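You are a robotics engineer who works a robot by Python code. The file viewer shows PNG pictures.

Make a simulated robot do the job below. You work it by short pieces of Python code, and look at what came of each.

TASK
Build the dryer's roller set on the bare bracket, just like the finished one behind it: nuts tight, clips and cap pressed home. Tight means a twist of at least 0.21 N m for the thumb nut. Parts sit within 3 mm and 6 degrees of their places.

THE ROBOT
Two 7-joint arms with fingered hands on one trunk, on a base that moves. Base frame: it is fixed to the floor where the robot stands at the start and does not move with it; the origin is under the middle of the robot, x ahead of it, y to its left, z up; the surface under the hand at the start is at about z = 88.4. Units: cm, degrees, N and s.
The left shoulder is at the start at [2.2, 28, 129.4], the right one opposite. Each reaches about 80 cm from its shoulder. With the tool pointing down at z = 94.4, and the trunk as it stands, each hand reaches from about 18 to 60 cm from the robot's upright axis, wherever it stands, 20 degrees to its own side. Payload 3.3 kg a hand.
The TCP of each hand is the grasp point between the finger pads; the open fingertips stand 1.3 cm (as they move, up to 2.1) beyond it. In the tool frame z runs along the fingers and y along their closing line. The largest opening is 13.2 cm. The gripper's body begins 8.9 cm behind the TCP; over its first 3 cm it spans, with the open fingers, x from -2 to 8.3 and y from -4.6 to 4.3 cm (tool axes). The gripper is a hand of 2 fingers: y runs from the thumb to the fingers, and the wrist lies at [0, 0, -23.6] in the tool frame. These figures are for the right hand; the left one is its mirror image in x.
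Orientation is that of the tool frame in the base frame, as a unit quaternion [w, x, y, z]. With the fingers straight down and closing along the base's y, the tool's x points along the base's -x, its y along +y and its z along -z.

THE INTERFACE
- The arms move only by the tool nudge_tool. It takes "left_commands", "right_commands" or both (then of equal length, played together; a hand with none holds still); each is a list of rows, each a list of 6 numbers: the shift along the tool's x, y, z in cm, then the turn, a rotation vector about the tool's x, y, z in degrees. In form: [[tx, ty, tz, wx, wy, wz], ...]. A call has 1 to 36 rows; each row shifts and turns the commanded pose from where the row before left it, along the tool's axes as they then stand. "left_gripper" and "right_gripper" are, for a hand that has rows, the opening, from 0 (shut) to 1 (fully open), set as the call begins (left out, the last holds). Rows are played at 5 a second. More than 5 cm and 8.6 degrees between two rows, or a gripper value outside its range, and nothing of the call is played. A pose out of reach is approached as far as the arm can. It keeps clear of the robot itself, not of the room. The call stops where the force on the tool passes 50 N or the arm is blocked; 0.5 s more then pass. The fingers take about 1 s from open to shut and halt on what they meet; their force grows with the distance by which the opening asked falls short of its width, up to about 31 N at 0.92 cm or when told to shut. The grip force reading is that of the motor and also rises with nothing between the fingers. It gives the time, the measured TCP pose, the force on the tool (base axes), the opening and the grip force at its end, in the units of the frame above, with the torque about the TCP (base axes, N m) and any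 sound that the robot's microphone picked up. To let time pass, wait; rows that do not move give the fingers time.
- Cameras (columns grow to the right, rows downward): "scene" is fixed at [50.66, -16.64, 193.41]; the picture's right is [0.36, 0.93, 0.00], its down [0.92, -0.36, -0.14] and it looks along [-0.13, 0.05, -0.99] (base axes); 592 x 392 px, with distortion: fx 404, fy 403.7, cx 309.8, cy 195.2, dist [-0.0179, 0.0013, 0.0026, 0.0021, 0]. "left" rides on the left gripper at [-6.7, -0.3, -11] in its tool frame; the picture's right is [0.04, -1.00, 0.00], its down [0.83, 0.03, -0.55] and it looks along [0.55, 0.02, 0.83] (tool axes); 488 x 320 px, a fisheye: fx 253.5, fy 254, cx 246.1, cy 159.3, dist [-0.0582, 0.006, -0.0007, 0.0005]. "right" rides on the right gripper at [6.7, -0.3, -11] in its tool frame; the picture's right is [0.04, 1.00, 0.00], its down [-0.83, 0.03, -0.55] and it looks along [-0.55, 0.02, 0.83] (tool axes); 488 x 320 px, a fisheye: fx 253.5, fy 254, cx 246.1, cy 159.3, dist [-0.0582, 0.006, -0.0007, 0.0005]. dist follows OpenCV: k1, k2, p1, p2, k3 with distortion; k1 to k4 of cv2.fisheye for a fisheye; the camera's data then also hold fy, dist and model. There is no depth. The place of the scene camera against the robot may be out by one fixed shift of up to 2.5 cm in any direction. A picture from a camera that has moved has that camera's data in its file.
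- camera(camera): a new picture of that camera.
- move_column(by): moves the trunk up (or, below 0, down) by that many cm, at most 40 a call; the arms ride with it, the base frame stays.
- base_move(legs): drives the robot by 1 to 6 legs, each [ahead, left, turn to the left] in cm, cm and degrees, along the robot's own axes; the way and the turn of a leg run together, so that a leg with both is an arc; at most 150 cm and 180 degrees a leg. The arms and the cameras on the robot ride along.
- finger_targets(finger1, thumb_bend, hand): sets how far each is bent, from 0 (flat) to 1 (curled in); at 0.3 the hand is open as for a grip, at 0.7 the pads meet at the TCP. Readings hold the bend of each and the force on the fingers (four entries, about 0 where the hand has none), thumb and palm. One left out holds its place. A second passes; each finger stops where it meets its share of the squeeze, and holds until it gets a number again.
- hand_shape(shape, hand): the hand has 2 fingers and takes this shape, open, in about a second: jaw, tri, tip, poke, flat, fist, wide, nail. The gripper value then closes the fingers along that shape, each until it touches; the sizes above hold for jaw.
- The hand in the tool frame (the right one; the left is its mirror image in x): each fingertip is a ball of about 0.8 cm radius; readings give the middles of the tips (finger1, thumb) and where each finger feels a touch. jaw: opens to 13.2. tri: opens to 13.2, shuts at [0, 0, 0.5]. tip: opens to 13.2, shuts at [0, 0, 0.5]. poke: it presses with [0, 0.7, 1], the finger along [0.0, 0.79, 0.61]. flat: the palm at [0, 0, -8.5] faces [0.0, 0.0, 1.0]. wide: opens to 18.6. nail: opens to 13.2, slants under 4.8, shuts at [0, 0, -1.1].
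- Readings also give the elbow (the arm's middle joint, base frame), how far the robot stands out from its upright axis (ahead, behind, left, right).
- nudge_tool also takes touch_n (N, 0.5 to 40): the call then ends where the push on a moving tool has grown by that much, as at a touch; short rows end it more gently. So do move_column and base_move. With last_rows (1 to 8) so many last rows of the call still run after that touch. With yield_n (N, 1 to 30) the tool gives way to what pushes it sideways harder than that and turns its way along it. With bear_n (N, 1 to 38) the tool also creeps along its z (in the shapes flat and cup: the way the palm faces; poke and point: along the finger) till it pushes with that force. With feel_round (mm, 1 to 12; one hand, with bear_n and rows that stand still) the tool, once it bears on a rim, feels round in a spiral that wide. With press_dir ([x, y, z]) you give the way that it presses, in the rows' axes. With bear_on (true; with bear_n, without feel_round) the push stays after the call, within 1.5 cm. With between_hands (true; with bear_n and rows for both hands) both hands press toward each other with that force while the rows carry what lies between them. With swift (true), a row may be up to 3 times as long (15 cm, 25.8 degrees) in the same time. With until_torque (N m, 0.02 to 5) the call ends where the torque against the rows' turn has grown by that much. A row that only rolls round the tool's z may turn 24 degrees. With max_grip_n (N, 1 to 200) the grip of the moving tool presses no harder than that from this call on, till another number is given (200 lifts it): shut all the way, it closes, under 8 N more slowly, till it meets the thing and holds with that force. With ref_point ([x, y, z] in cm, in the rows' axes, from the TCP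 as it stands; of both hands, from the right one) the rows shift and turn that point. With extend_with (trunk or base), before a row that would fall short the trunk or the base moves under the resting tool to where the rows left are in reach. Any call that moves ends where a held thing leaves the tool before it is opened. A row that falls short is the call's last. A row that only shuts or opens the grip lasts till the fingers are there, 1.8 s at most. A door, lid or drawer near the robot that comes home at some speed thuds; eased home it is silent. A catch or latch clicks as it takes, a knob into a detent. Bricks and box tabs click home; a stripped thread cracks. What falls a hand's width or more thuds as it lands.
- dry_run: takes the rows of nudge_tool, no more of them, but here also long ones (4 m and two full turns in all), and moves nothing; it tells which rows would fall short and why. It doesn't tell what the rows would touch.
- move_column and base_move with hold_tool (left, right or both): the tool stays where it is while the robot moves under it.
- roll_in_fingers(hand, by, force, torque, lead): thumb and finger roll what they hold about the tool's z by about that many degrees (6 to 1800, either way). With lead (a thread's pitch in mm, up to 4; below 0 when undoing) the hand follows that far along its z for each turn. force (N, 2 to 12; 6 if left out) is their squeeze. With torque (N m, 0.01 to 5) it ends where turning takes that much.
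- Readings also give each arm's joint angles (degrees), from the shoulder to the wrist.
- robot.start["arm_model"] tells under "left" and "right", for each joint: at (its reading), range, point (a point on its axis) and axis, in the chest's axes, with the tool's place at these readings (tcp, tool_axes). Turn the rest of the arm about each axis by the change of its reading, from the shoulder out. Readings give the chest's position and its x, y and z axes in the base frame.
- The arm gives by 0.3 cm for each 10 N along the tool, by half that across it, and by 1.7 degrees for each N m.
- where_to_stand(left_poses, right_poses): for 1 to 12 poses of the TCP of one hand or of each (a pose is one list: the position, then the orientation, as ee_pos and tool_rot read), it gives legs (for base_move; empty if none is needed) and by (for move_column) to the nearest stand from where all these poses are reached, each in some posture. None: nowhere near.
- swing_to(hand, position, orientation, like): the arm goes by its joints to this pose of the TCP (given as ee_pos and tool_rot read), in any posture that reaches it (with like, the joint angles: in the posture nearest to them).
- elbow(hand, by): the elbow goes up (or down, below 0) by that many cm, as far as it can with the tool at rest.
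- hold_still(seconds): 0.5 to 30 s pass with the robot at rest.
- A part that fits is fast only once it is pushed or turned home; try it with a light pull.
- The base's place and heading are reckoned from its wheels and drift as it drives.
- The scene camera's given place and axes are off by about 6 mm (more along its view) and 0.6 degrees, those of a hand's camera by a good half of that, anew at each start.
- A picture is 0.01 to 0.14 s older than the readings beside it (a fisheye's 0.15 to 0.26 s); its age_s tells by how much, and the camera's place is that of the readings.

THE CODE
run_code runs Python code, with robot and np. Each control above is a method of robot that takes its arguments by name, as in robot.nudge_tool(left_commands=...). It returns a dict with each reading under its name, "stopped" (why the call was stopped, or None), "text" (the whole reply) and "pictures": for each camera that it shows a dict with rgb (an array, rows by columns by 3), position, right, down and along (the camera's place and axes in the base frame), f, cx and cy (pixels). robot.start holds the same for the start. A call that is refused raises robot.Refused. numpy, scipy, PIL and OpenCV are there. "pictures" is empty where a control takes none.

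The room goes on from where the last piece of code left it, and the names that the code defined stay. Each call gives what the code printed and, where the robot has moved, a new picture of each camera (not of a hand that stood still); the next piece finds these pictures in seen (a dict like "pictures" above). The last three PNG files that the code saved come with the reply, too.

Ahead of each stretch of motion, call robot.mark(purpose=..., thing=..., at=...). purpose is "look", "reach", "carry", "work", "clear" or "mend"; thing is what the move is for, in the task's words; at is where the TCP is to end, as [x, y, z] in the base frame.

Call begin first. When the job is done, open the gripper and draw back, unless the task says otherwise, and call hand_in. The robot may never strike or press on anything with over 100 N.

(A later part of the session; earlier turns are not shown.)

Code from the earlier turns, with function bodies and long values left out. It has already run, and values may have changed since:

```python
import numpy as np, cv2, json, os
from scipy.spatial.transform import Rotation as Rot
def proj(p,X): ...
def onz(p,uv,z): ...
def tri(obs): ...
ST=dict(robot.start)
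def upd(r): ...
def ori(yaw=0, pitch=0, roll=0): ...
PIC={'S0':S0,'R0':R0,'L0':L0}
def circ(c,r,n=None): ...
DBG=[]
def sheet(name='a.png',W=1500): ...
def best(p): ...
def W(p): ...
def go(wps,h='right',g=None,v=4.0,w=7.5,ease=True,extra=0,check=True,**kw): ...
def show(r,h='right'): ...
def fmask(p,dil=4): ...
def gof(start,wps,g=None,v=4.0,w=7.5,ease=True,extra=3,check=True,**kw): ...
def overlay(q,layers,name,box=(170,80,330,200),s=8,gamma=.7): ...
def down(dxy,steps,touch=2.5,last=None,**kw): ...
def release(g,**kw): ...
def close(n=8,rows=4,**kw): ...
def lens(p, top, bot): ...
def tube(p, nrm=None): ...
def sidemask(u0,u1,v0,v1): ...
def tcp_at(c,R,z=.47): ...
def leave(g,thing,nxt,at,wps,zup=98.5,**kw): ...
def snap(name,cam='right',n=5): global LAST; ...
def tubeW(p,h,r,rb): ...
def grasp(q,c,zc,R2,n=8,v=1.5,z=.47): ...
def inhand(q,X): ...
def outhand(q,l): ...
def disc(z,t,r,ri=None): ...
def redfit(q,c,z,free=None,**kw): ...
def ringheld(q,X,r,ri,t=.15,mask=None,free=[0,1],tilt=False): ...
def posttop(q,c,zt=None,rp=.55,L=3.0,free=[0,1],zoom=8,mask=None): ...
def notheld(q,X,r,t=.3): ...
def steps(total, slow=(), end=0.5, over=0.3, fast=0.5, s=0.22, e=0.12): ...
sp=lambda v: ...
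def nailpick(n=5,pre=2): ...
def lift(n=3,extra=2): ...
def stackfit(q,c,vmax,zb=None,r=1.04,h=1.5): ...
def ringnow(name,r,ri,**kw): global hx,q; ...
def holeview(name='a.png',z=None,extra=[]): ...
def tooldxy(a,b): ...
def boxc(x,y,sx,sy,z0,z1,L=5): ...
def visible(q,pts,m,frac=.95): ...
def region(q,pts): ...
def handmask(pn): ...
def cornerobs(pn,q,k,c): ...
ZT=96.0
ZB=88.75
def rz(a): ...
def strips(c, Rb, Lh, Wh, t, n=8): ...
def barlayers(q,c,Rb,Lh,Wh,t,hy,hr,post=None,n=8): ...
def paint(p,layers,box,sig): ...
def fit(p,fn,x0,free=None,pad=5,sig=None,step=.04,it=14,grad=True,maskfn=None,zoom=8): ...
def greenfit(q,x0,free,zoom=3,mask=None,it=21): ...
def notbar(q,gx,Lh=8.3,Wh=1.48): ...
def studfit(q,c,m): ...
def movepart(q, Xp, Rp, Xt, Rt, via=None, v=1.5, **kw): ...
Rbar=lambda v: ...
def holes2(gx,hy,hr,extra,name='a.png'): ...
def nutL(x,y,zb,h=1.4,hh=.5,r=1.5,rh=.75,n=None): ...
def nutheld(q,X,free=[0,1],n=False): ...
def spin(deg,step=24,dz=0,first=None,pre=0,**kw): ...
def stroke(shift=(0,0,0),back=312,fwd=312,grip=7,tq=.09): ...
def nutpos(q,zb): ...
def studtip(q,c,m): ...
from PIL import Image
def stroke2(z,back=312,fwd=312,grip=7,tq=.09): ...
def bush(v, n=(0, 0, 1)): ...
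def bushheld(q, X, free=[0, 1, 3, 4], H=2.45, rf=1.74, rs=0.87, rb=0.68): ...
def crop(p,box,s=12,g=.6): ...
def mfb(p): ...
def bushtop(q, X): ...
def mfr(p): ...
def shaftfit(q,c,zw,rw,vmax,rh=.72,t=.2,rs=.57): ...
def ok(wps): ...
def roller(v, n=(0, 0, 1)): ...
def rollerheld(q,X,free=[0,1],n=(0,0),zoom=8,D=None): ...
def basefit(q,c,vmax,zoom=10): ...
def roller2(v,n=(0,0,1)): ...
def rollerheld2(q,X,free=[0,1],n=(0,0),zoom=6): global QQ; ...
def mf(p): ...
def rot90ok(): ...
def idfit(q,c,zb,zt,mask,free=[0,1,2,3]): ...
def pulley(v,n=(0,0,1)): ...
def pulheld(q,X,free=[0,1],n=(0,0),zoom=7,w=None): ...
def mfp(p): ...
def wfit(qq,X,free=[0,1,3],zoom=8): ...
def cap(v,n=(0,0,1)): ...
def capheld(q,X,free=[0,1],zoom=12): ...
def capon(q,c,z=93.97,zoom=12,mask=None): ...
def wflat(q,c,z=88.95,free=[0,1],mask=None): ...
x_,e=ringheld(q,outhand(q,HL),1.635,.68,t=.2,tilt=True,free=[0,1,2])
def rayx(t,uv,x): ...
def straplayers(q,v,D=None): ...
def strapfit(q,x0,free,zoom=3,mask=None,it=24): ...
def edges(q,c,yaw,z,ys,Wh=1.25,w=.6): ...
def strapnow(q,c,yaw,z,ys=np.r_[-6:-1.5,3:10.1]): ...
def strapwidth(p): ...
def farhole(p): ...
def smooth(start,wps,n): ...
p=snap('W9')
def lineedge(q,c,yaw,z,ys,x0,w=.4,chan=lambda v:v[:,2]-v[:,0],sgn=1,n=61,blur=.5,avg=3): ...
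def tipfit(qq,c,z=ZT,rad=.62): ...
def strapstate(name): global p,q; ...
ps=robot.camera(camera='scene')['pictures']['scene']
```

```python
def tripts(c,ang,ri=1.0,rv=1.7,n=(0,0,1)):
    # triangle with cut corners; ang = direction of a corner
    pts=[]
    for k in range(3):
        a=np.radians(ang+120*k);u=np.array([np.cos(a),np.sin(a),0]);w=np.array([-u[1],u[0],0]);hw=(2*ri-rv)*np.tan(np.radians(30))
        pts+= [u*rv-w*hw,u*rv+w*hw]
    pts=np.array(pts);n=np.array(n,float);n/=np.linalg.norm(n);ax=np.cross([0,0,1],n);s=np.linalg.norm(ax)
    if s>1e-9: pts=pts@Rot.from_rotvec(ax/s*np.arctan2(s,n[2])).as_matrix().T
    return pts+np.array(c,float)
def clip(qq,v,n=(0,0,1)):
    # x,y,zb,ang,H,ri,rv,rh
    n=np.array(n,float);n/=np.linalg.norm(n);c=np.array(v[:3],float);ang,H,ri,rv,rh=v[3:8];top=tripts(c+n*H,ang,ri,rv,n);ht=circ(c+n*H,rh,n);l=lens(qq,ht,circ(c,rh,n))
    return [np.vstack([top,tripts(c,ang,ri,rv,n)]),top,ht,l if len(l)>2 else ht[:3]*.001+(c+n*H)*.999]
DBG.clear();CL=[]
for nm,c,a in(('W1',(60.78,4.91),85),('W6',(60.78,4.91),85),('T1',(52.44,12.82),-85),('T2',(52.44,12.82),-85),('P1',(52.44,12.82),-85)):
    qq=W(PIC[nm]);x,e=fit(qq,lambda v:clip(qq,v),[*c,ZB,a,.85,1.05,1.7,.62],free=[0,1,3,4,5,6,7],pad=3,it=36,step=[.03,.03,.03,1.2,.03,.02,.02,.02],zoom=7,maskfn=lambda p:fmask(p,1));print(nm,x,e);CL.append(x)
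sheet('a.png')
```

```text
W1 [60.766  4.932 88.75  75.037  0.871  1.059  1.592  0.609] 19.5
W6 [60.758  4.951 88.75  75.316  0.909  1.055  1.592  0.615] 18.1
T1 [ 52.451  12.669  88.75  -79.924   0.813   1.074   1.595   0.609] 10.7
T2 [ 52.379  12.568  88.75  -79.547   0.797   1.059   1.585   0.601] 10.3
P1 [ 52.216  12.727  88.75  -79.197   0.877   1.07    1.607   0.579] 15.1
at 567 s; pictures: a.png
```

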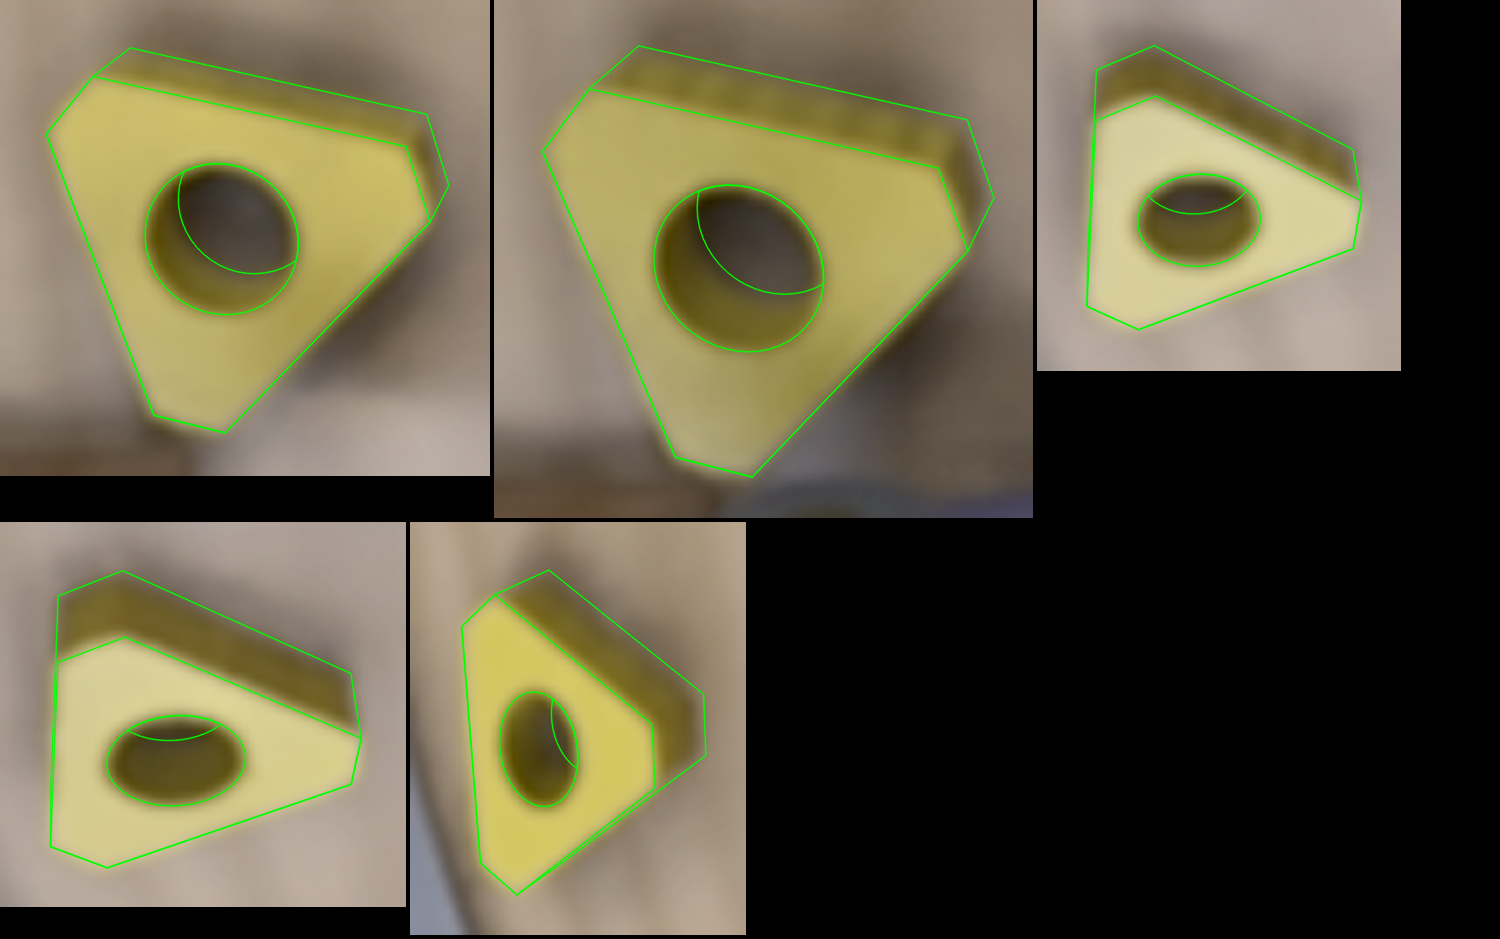

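```python
DBG.clear();CD=[.8,1.06,1.59,.61]
qa,qb=W(PIC['R2']),W(PIC['R3'])
for nm,u2,u3 in(('right',(152.5,93.5),(163.5,32.5)),('left',(342,101.5),(335,40))):
    X,res_=tri([(qa,u2),(qb,u3)]);print(nm,X,res_)
    for k in('R0','R1','R3','S0'):
        qq=PIC[k] if k[0]=='S' else W(PIC[k]);uv=proj(qq,X[None])[0];Hh,Ww=qq['rgb'].shape[:2]
        if not(8<uv[0]<Ww-8 and 8<uv[1]<Hh-4): print(k,'out',uv);continue
        # find the yellow blob
        I=qq['rgb'].astype(float);yl=(I[...,0]+I[...,1])/2-I[...,2];v,u=np.mgrid[:Hh,:Ww];m=(np.hypot(u-uv[0],v-uv[1])<17)&(yl>55)&(I[...,1]>.8*I[...,0])
        if m.sum()<10: print(k,'none');continue
        c=onz(qq,(u[m].mean(),v[m].mean()),X[2]-.3)[0];best_=None
        for a in(-90,-50,-130):
            x,e=fit(qq,lambda v:clip(qq,v)[:3],[c[0],c[1],X[2]-.8,a,*CD],free=[0,1,3],pad=2,it=18,step=[.05,.05,.03,2.5,.03,.02,.02,.02],zoom=12);im=DBG.pop()
            if best_ is None or e<best_[1]: best_=(x,e,im)
        print('  ',k,best_[0][:4],best_[1]);DBG.append(best_[2])
sheet('a.png')
```

```text
right [ 77.34545124 -51.07505831 102.50570204] [array([0.6, 0.1]), array([-0.6, -0.1])]
R0 none
   R1 [  76.997  -50.728  101.706 -124.802] 18.8
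   R3 [  77.871  -51.268  101.706 -117.706] 21.6
S0 out [203.4904084  432.59834243]
left [ 77.3548999  -27.41545404 102.51804943] [array([-0.4,  0. ]), array([ 0.4, -0. ])]
   R0 [ 76.673 -27.414 101.718 -89.193] 26.6
   R1 [ 76.37  -27.222 101.718 -81.388] 22.6
   R3 [ 77.041 -27.011 101.718 -74.045] 26.3
S0 out [308.11679563 390.23024077]
at 567 s; pictures: a.png
```

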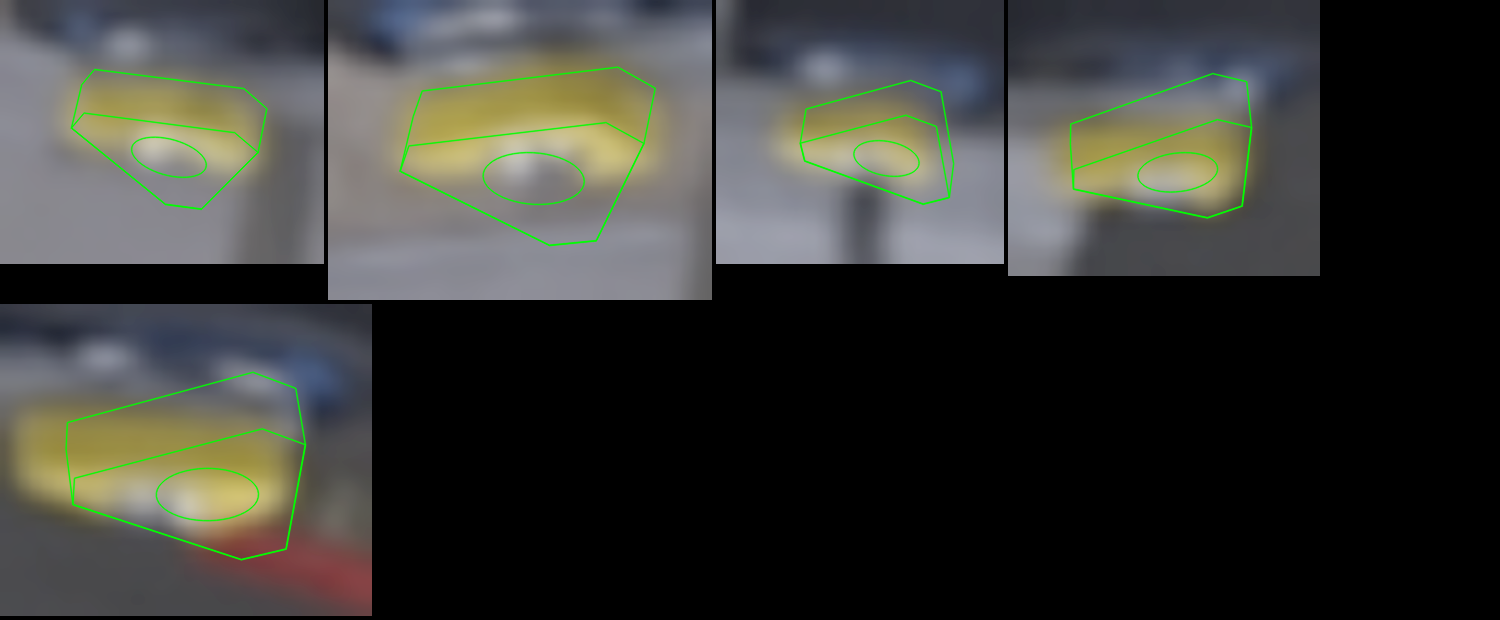

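```python
ims=[robot.camera(camera='scene')['pictures']['scene']['rgb'].astype('f4') for _ in range(6)]
I=np.mean(ims,0).astype(np.uint8)
a=cv2.resize(I[352:392,272:322],None,fx=15,fy=15,interpolation=cv2.INTER_CUBIC);b=cv2.resize(I[200:240,388:438],None,fx=15,fy=15,interpolation=cv2.INTER_CUBIC)
Image.fromarray(np.vstack([np.hstack([a,b]),cv2.resize(I[300:392,160:327],(1500,826),interpolation=cv2.INTER_CUBIC)])).save('a.png')
```

```text
at 567 s; pictures: a.png
```

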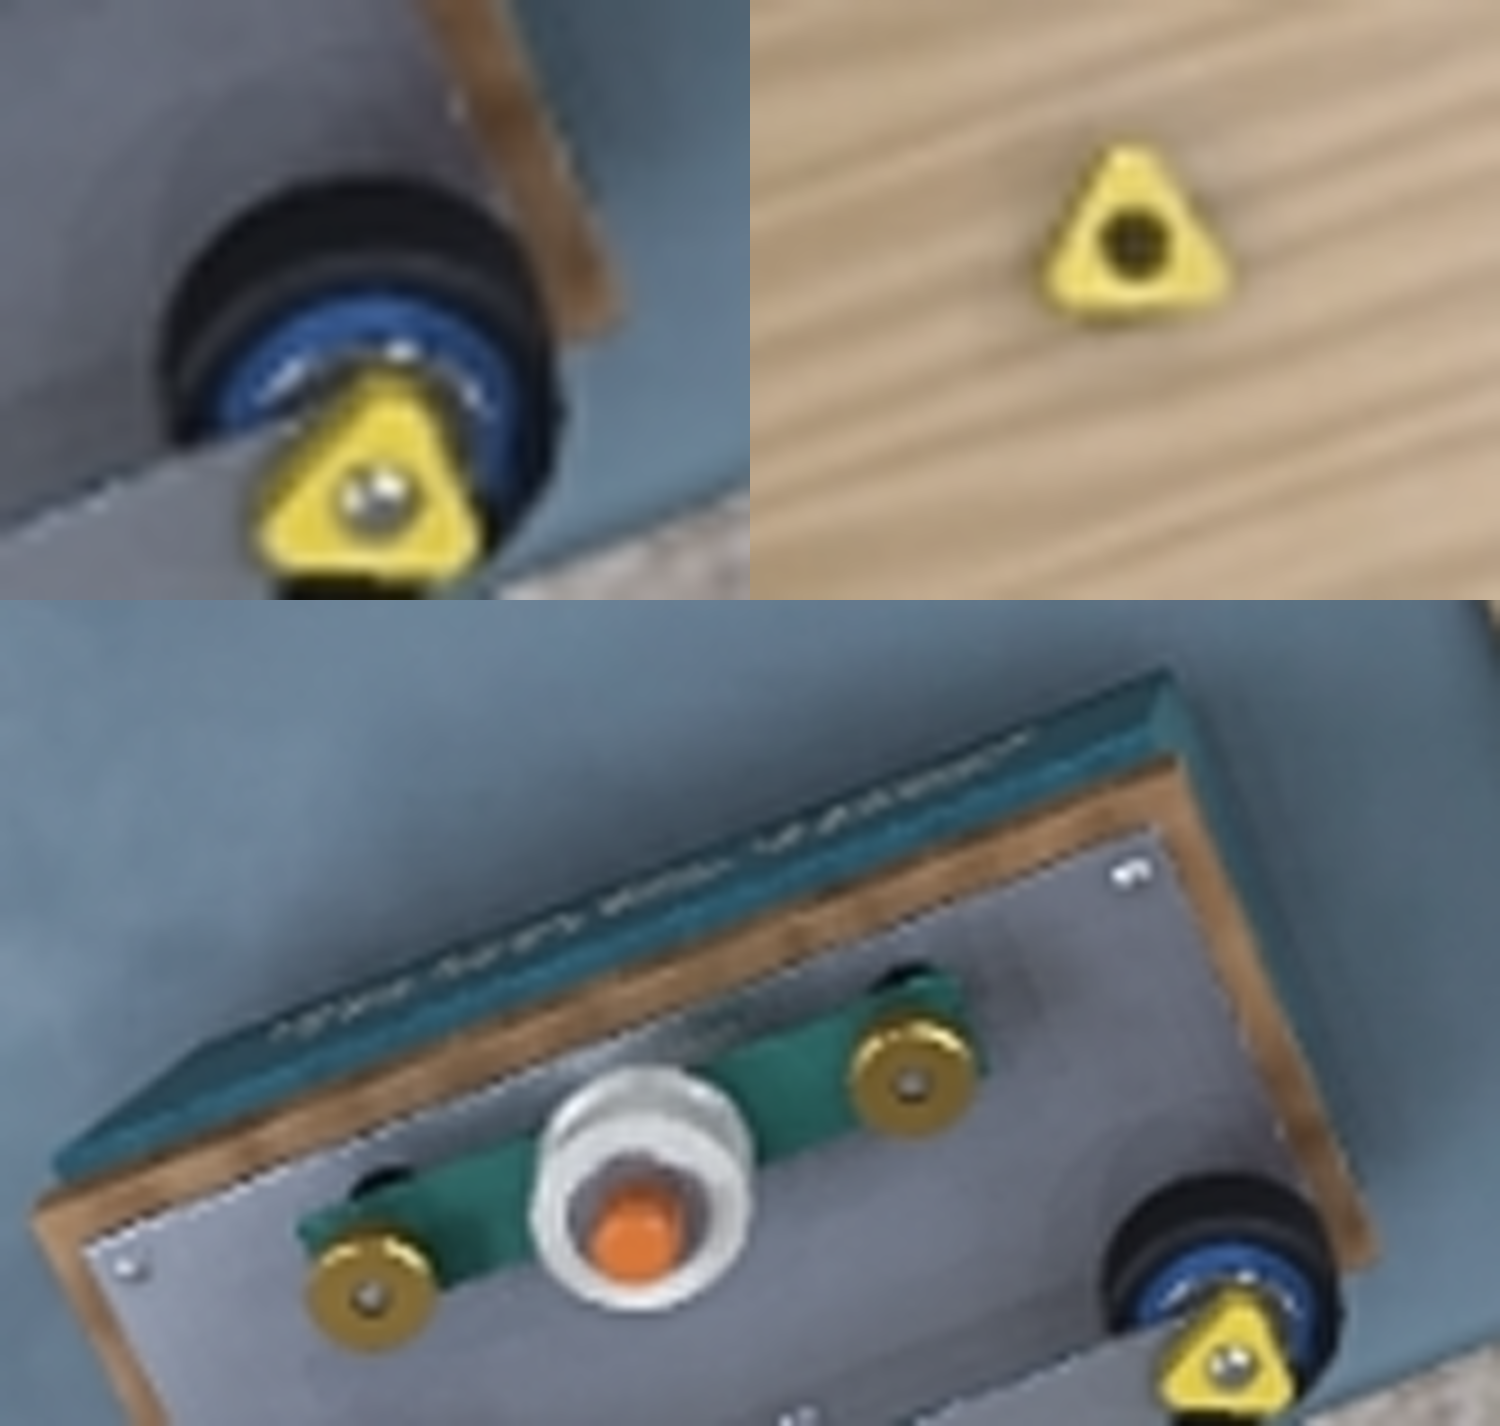

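```python
q=W(PIC['W14']);P_,R=q['best']
robot.mark(purpose='clear',thing='long strap',at=[float(P_[0]),float(P_[1]),97.5])
r=gof((P_,R),[(np.r_[P_[:2],97.3],R)],extra=0)
Rc=ori(70.5,0,0);G=np.array([52.4,12.68,0])+Rc[:,1]*.265
robot.mark(purpose='reach',thing='yellow clip',at=[float(G[0]),float(G[1]),88.65])
r=go([([47,-20,97.5],ori(82,0,0)),([G[0],G[1],91.0],Rc)],g=3.6/13.2,extra=3)
p=snap('X1');q=W(p);print(q['best'][0])
DBG.clear();x,e=fit(q,lambda v:clip(q,v),[52.4,12.68,ZB,-79.5,*CD],free=[0,1,3],pad=3,it=24,step=[.03,.03,.03,1.2,.03,.02,.02,.02],zoom=10,maskfn=lambda p:fmask(p,1));print(x,e)
x_,e=fit(q,lambda v:clip(q,v),x,free=[0,1,2,3,4],pad=3,it=24,step=[.03,.03,.03,1.2,.03,.02,.02,.02],zoom=10,maskfn=lambda p:fmask(p,1));print(x_,e)
sheet('a.png')
ims=[robot.camera(camera='scene')['pictures']['scene']['rgb'].astype('f4') for _ in range(4)];I=np.mean(ims,0).astype(np.uint8)
Image.fromarray(cv2.resize(I[195:305,135:285],None,fx=9,fy=9,interpolation=cv2.INTER_CUBIC)).save('b.png')
```

```text
t 567.5 stop: None | pos [ 43.78 -39.22  97.16] z [ 0.007  0.001 -1.   ] yaw 89.1 F [0.2, -0.2, -0.1] w 0.02 gf 13.7 tips [[-0.03, 0.34, -1.17], [-0.05, -0.73, -1.14]] touch None q [75.7, 96.1, -104.8, 93.1, -60.3, 0.0, -72.5]
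t 571.8 stop: None | pos [52.21 12.75 90.96] z [-0.001  0.002 -1.   ] yaw 70.0 F [-0.18, 0.04, 0.04] w 3.61 gf 0.0 tips [[-0.04, 2.64, -1.11], [-0.04, -2.61, -1.09]] touch None q [73.4, 4.0, -101.9, 48.4, -69.0, -4.1, -4.9]
Traceback (most recent call last):
  File "code187", line 7, in <module>
    p=snap('X1');q=W(p);print(q['best'][0])
                   ~^^^
  File "code20", line 12, in W
    def W(p): q=setcam(p,*best(p));q['best']=best(p);return q
                          ~~~~^^^
  File "code20", line 10, in best
    P1,R1=p['tcp'];R2=Rc(p).T@CR0;R=Rot.from_matrix([R1,R2]).mean().as_matrix()
                      ~~^^^
TypeError: 'numpy.ndarray' object is not callable
at 572 s; pictures: scene, right
```

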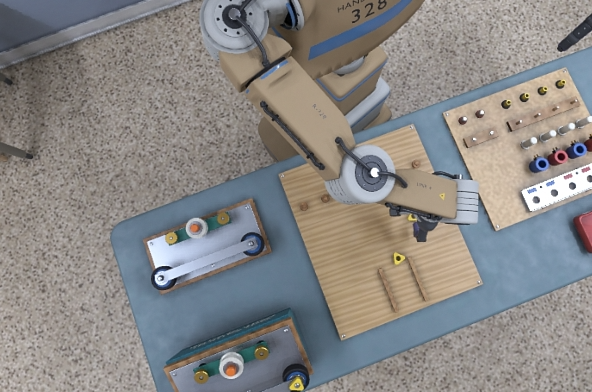

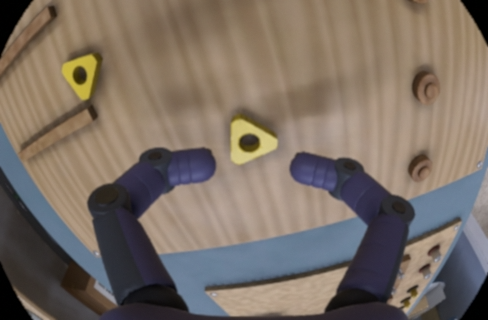

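```python
RC1=Rc
Rc=lambda p:np.array([p['right'],p['down'],p['along']],float)
print(best(PIC['W14'])[0],q['best'][0],np.abs(best(PIC['W14'])[1]-q['best'][1]).max())
p=PIC['X1'];q=W(p);print(q['best'][0])
STC=[.03,.03,.03,1.2,.03,.02,.02,.02]
DBG.clear();x,e=fit(q,lambda v:clip(q,v),[52.4,12.68,ZB,-79.5,*CD],free=[0,1,3],pad=3,it=24,step=STC,zoom=10,maskfn=lambda p:fmask(p,1));print(x,e)
x_,e=fit(q,lambda v:clip(q,v),x,free=[0,1,2,3,4],pad=3,it=24,step=STC,zoom=10,maskfn=lambda p:fmask(p,1));print(x_,e)
sheet('a.png')
ims=[robot.camera(camera='scene')['pictures']['scene']['rgb'].astype('f4') for _ in range(4)];I=np.mean(ims,0).astype(np.uint8)
Image.fromarray(cv2.resize(I[195:305,135:285],None,fx=9,fy=9,interpolation=cv2.INTER_CUBIC)).save('b.png')
```

```text
[ 43.70150497 -39.19141201  94.4344662 ] [ 43.70150497 -39.19141201  94.4344662 ] 2.7668839441830073e-16
[52.27113976 12.75781994 90.98133113]
[ 52.463  12.757  88.75  -79.49    0.8     1.06    1.59    0.61 ] 12.3
[ 52.453  12.707  88.78  -79.548   0.866   1.06    1.59    0.61 ] 11.7
at 572 s; pictures: a.png, b.png
```

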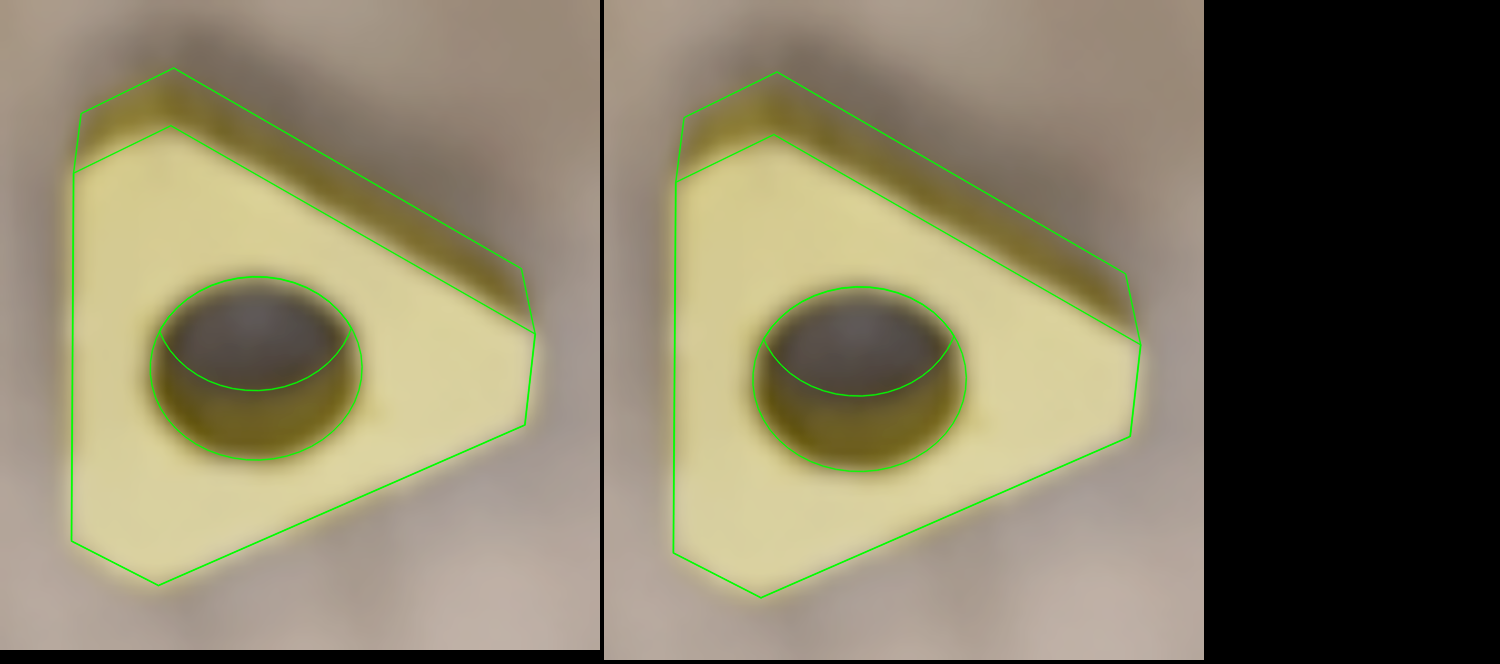

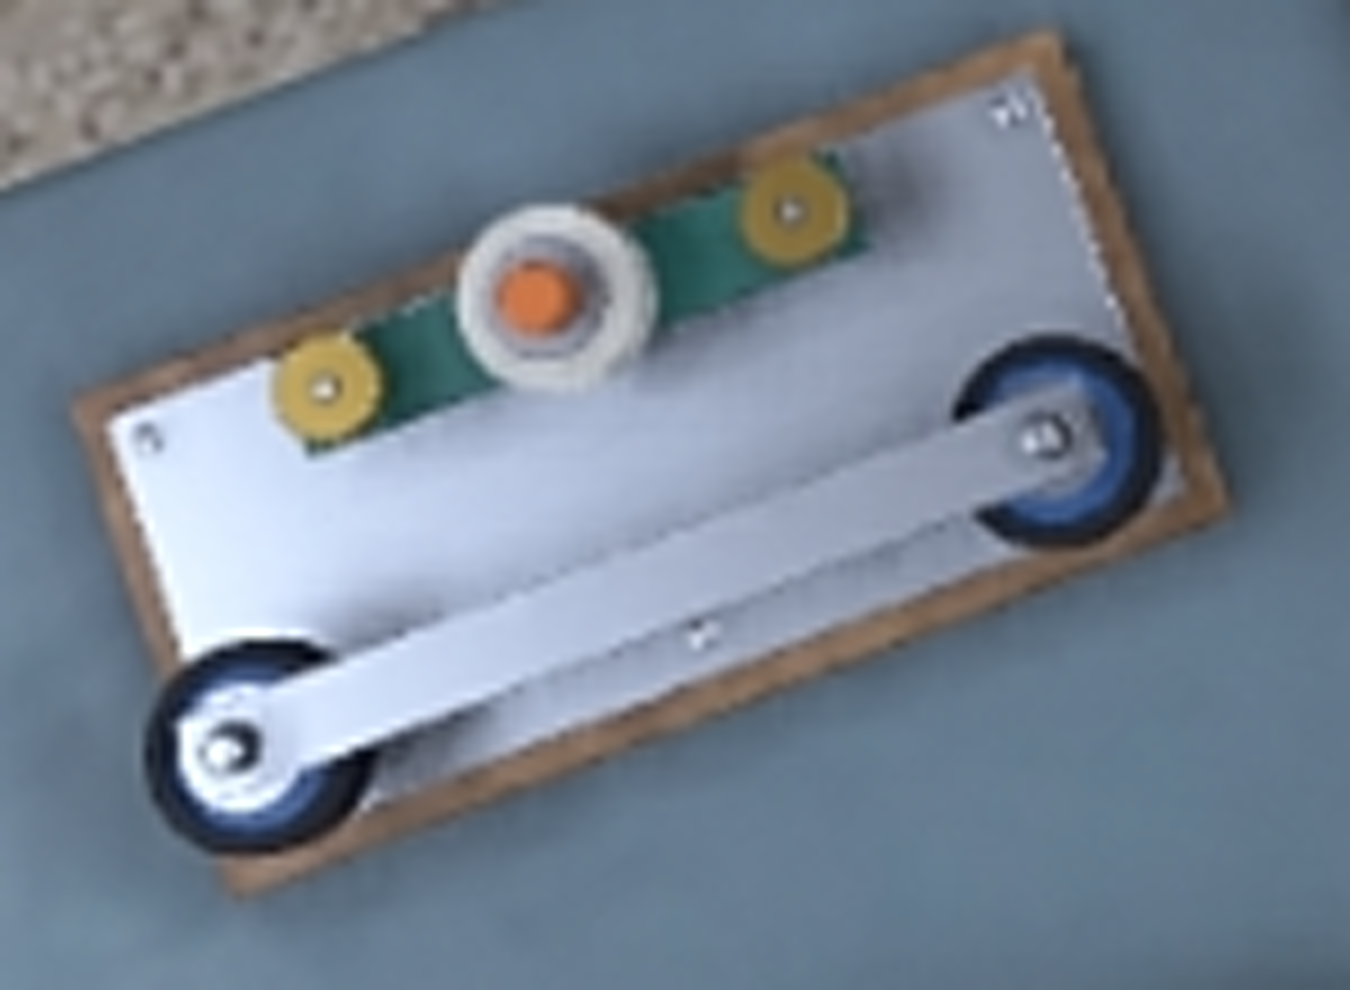

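```python
CD=[.84,1.06,1.59,.61]
G=np.array([52.457,12.73,0])+RC1[:,1]*(.265+.05)
r=gof(q['best'],[([G[0],G[1],89.0],RC1)],v=1.0,extra=0)
r=down((0,0),[.17,.13,.1],touch=2.4)
p=snap('X2');q=W(p);print(q['best'][0])
def clipheld(q,X,ang,free=[0,1,3],zoom=10,mask=None):
    def fn(v): return clip(q,[v[0],v[1],v[2],v[3],*CD],(v[4],v[5],1))
    def mf(p):
        I=p['rgb'].astype(int);fin=(I[...,2]>I[...,1]+8)&(I.sum(2)<400)&(I[...,0]>=I[...,1]-3);fin[:140]=False;fin[190:]=False
        return ~(cv2.dilate(fin.astype(np.uint8),np.ones((5,5),np.uint8))>0)
    return fit(q,fn,[*X,ang,0,0],free=free,pad=3,it=24,step=[.03,.03,.03,1.2,.02,.02],zoom=zoom,maskfn=mask or mf)
DBG.clear();x,e=clipheld(q,[52.457,12.73,ZB],-79.5);l=inhand(q,x[:3]);print(x,e,l)
assert abs(l[0])<.16 and abs(l[1]+.3)<.3
r=close(8,rows=6);print(r['right_finger forces'])
p=snap('X3');q=W(p);print(q['best'][0])
x,e=clipheld(q,x[:3],x[3],free=[0,1,2,3,4,5]);l=inhand(q,x[:3]);print(x,e,l);sheet('a.png')
```

```text
t 572.8 stop: None | pos [52.18 12.79 88.95] z [-0.004  0.002 -1.   ] yaw 70.9 F [0.8, -0.9, 0.5] w 3.61 gf 0.0 tips [[-0.04, 2.64, -1.11], [-0.04, -2.61, -1.09]] touch None q [71.2, 1.6, -103.9, 42.8, -66.4, -2.7, -8.0]
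t 573.8 stop: None | pos [52.1  12.76 88.53] z [-0.002  0.003 -1.   ] yaw 70.8 F [-0.4, -0.8, -0.6] w 3.61 gf 0.2 tips [[-0.04, 2.64, -1.11], [-0.04, -2.61, -1.09]] touch None q [70.8, 1.2, -104.2, 41.8, -65.9, -2.5, -8.4]
[52.07978072 12.73108643 88.58807403]
[ 52.46   12.688  88.75  -79.521   0.      0.   ] 11.6 [-0.0846536  -0.37257722 -0.16328853]
t 575.6 stop: None | pos [52.09 12.76 88.55] z [-0.002  0.003 -1.   ] yaw 70.8 F [-0.09, -0.04, 0.19] w 2.15 gf 7.9 tips [[0.03, 1.79, -1.13], [0.08, -2.14, -1.17]] touch [[-0.28, 1.34, -0.73], [-0.11, -1.54, -0.94]] q [70.8, 1.3, -104.2, 41.9, -65.9, -2.5, -8.4]
[5.8, 0.0, 0.0, 0.0, 6.2, 0.0]
[52.07402591 12.72605896 88.60792799]
[ 52.474  12.645  88.878 -83.141   0.009   0.001] 19.1 [-0.05530749 -0.40332854 -0.27158036]
at 576 s; pictures: scene, right, a.png
```

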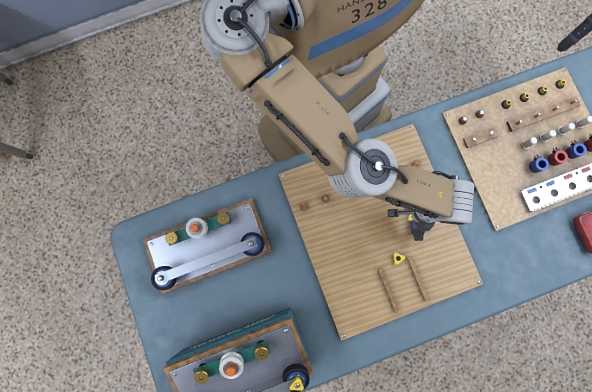

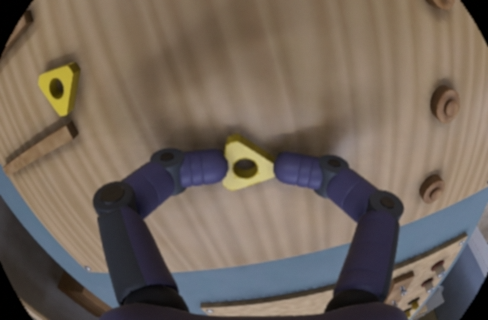

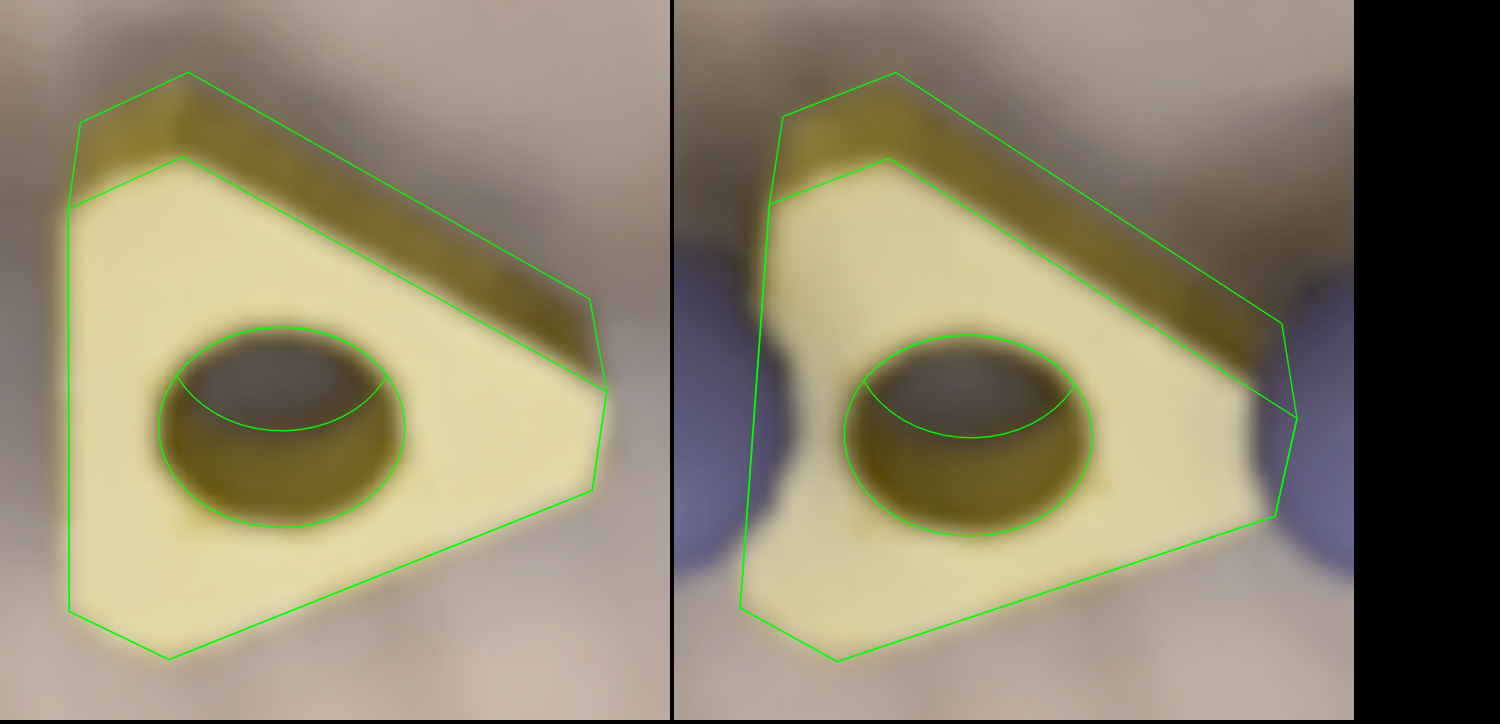

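```python
robot.mark(purpose='carry',thing='yellow clip',at=[43.6,-50.55,94.6])
r=upd(robot.nudge_tool(right_commands=[[0,0,-s,0,0,0] for s in(.3,.6,.8)]));show(r)
p=snap('X4');q=W(p);DBG.clear()
yawof=lambda R:np.degrees(np.arctan2(-R[0,1],R[1,1]))
x,e=clipheld(q,outhand(q,np.array([-.12,-.41,-.18])),-83,free=[0,1,3,4,5]);HL=inhand(q,x[:3]);AH=x[3]-yawof(q['best'][1]);print(x,e,HL,AH)
assert 1.8<ST['right_width']<2.5 and max(abs(x[4]),abs(x[5]))<.12
Rt=ori(-90.6-AH,0,0);T=np.array([43.92,-50.72,ZT+.7])-Rt@HL
P_,R=q['best']
r=gof((P_,R),[([50.5,3,96],R),([45.5,-21,98.2],Rt),([T[0]+.3,T[1]+7,98.0],Rt),([T[0],T[1]+2.0,T[2]+.7],Rt),(T,Rt)])
p=snap('X5');q=W(p);print(q['best'][0],T)
hx,e=clipheld(q,outhand(q,HL),AH+yawof(q['best'][1]),free=[0,1,3,4,5]);print(hx,e,inhand(q,hx[:3]))
x_,e=clipheld(q,outhand(q,HL),AH+yawof(q['best'][1]),free=[0,1,2,3,4,5]);print(x_,e,inhand(q,x_[:3]));DBG.pop()
uv=np.round(proj(q,hx[None,:3])[0]).astype(int)
DBG.append(overlay(q,[circ((*hx[:2],ZT),.38),circ((*hx[:2],ZT-.28),.57),circ((*hx[:2],94.7),.57),circ((*hx[:2],94.3),1.635),circ((*hx[:2],93.95),2.19)],None,box=(uv[0]-55,uv[1]-66,uv[0]+55,uv[1]+40),s=11))
sheet('a.png')
```

```text
t 576.8 stop: None | pos [52.12 12.66 90.35] z [-0.003  0.    -1.   ] yaw 70.8 F [-1.0, 0.0, 0.8] w 2.12 gf 7.3 tips [[0.03, 1.79, -1.13], [0.08, -2.14, -1.17]] touch [[-0.31, 1.37, -0.71], [-0.05, -1.47, -0.9]] q [72.6, 3.5, -102.3, 47.2, -68.3, -4.0, -6.0]
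[ 52.524  12.586  90.51  -84.349  -0.001   0.005] 18.3 [-0.11488185 -0.41766238 -0.18020802] -155.17483388667114
t 581.7 stop: None | pos [ 43.47 -50.48  96.69] z [-0.001  0.002 -1.   ] yaw 64.5 F [0.0, 0.02, -0.24] w 2.09 gf 7.8 tips [[-0.05, 1.73, -1.2], [0.08, -2.14, -1.17]] touch [[-0.44, 1.24, -0.59], [-0.34, -1.6, -0.4]] q [71.1, 92.7, -107.5, 62.5, -56.9, 16.8, -70.1]
[ 43.39816102 -50.46467233  96.68808723] [ 43.49346711 -50.6444394   96.51979198]
[ 43.801 -50.56   96.868 -90.09    0.134  -0.177] 42.2 [-0.0869934  -0.40453075 -0.18033922]
[ 43.922 -50.302  96.488 -88.586   0.109  -0.2  ] 39.3 [-0.3714891  -0.40360363  0.20001107]
at 582 s; pictures: scene, right, a.png
```

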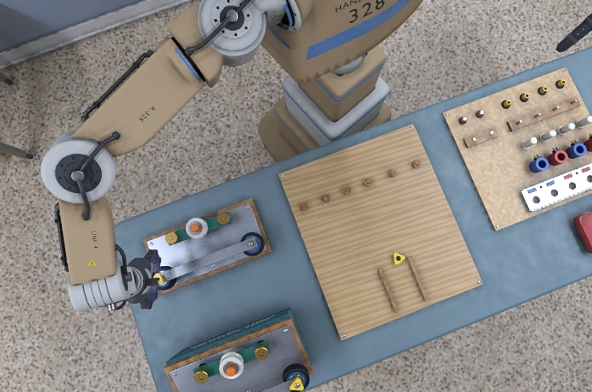

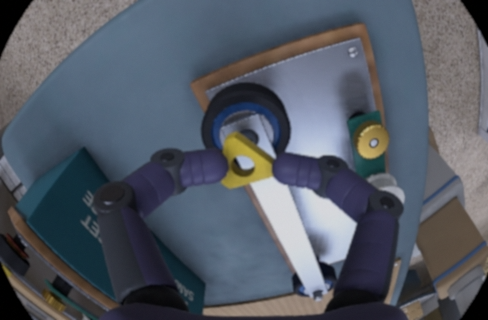

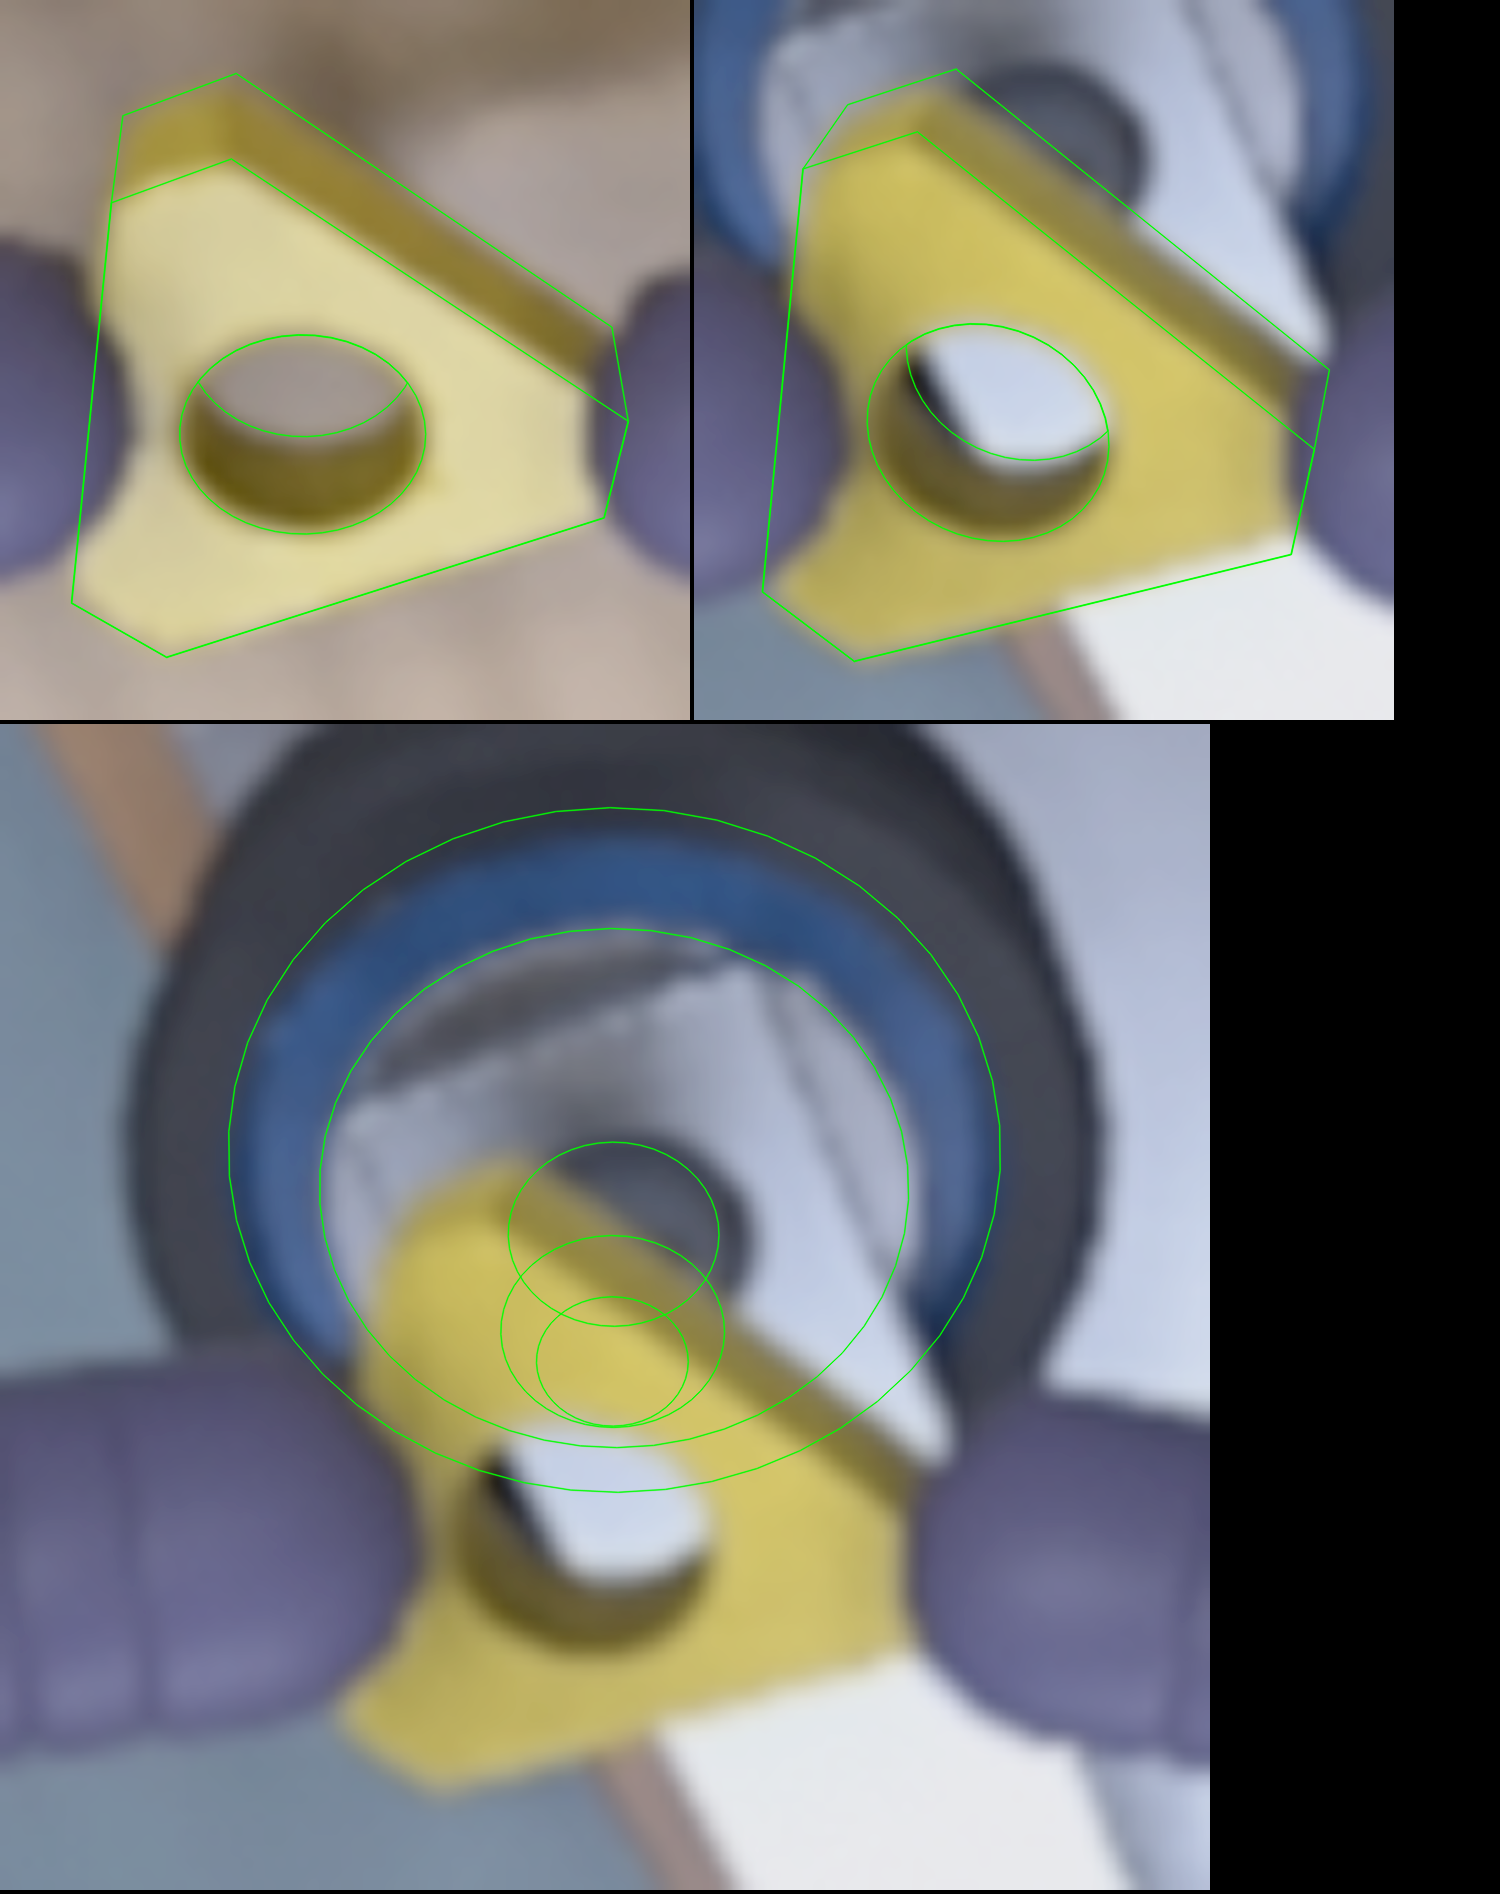

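```python
p=snap('X6');q=W(p)
def ylmask(p):
    I=p['rgb'].astype(int);fin=(I[...,2]>I[...,1]+6)&(I.sum(2)<420)&(I[...,0]>=I[...,1]-3);fin[:140]=False;fin[190:]=False
    return ~(cv2.dilate(fin.astype(np.uint8),np.ones((4,4),np.uint8))>0)
def yl(q):
    # a picture of yellowness and brightness: the ground becomes nearly even
    I=q['rgb'].astype('f4');y=np.clip(((I[...,0]+I[...,1])/2-I[...,2]-12)/50,0,1);o=dict(q)
    o['rgb']=np.clip(np.dstack([y*255,y*I[...,0],y*I[...,1]]),0,255).astype(np.uint8);return o
DBG.clear();CD=[.78,1.06,1.59,.61]
for nm in('X2','X4','X5','X6'):
    qq=W(PIC[nm]);x0=outhand(qq,np.array([-.1,-.41,-.18 if nm in('X2','X4') else .1]));ya=AH+yawof(qq['best'][1])
    x,e=fit(yl(qq),lambda v:clip(qq,[v[0],v[1],v[2],v[3],*CD],(v[4],v[5],1)),[*x0,ya,*((0,0) if nm in('X2','X4') else (.11,-.19))],pad=3,it=36,step=[.03,.03,.03,1.2,.02,.02],zoom=10,maskfn=lambda _:ylmask(qq));print(nm,x,e,inhand(qq,x[:3]))
sheet('a.png')
```

```text
X2 [ 52.487  12.677  88.861 -79.423  -0.023  -0.013] 25.2 [-0.08327531 -0.40126024 -0.27440282]
X4 [ 52.506  12.602  90.568 -83.837   0.027  -0.008] 43.2 [-0.12410773 -0.39529673 -0.23816198]
X5 [ 44.044 -50.158  96.348 -89.996   0.053  -0.247] 36.9 [-0.55373912 -0.45218605  0.34017054]
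X6 [ 44.049 -50.168  96.357 -90.193   0.046  -0.243] 36.6 [-0.54686352 -0.46098181  0.33115052]
at 582 s; pictures: a.png
```

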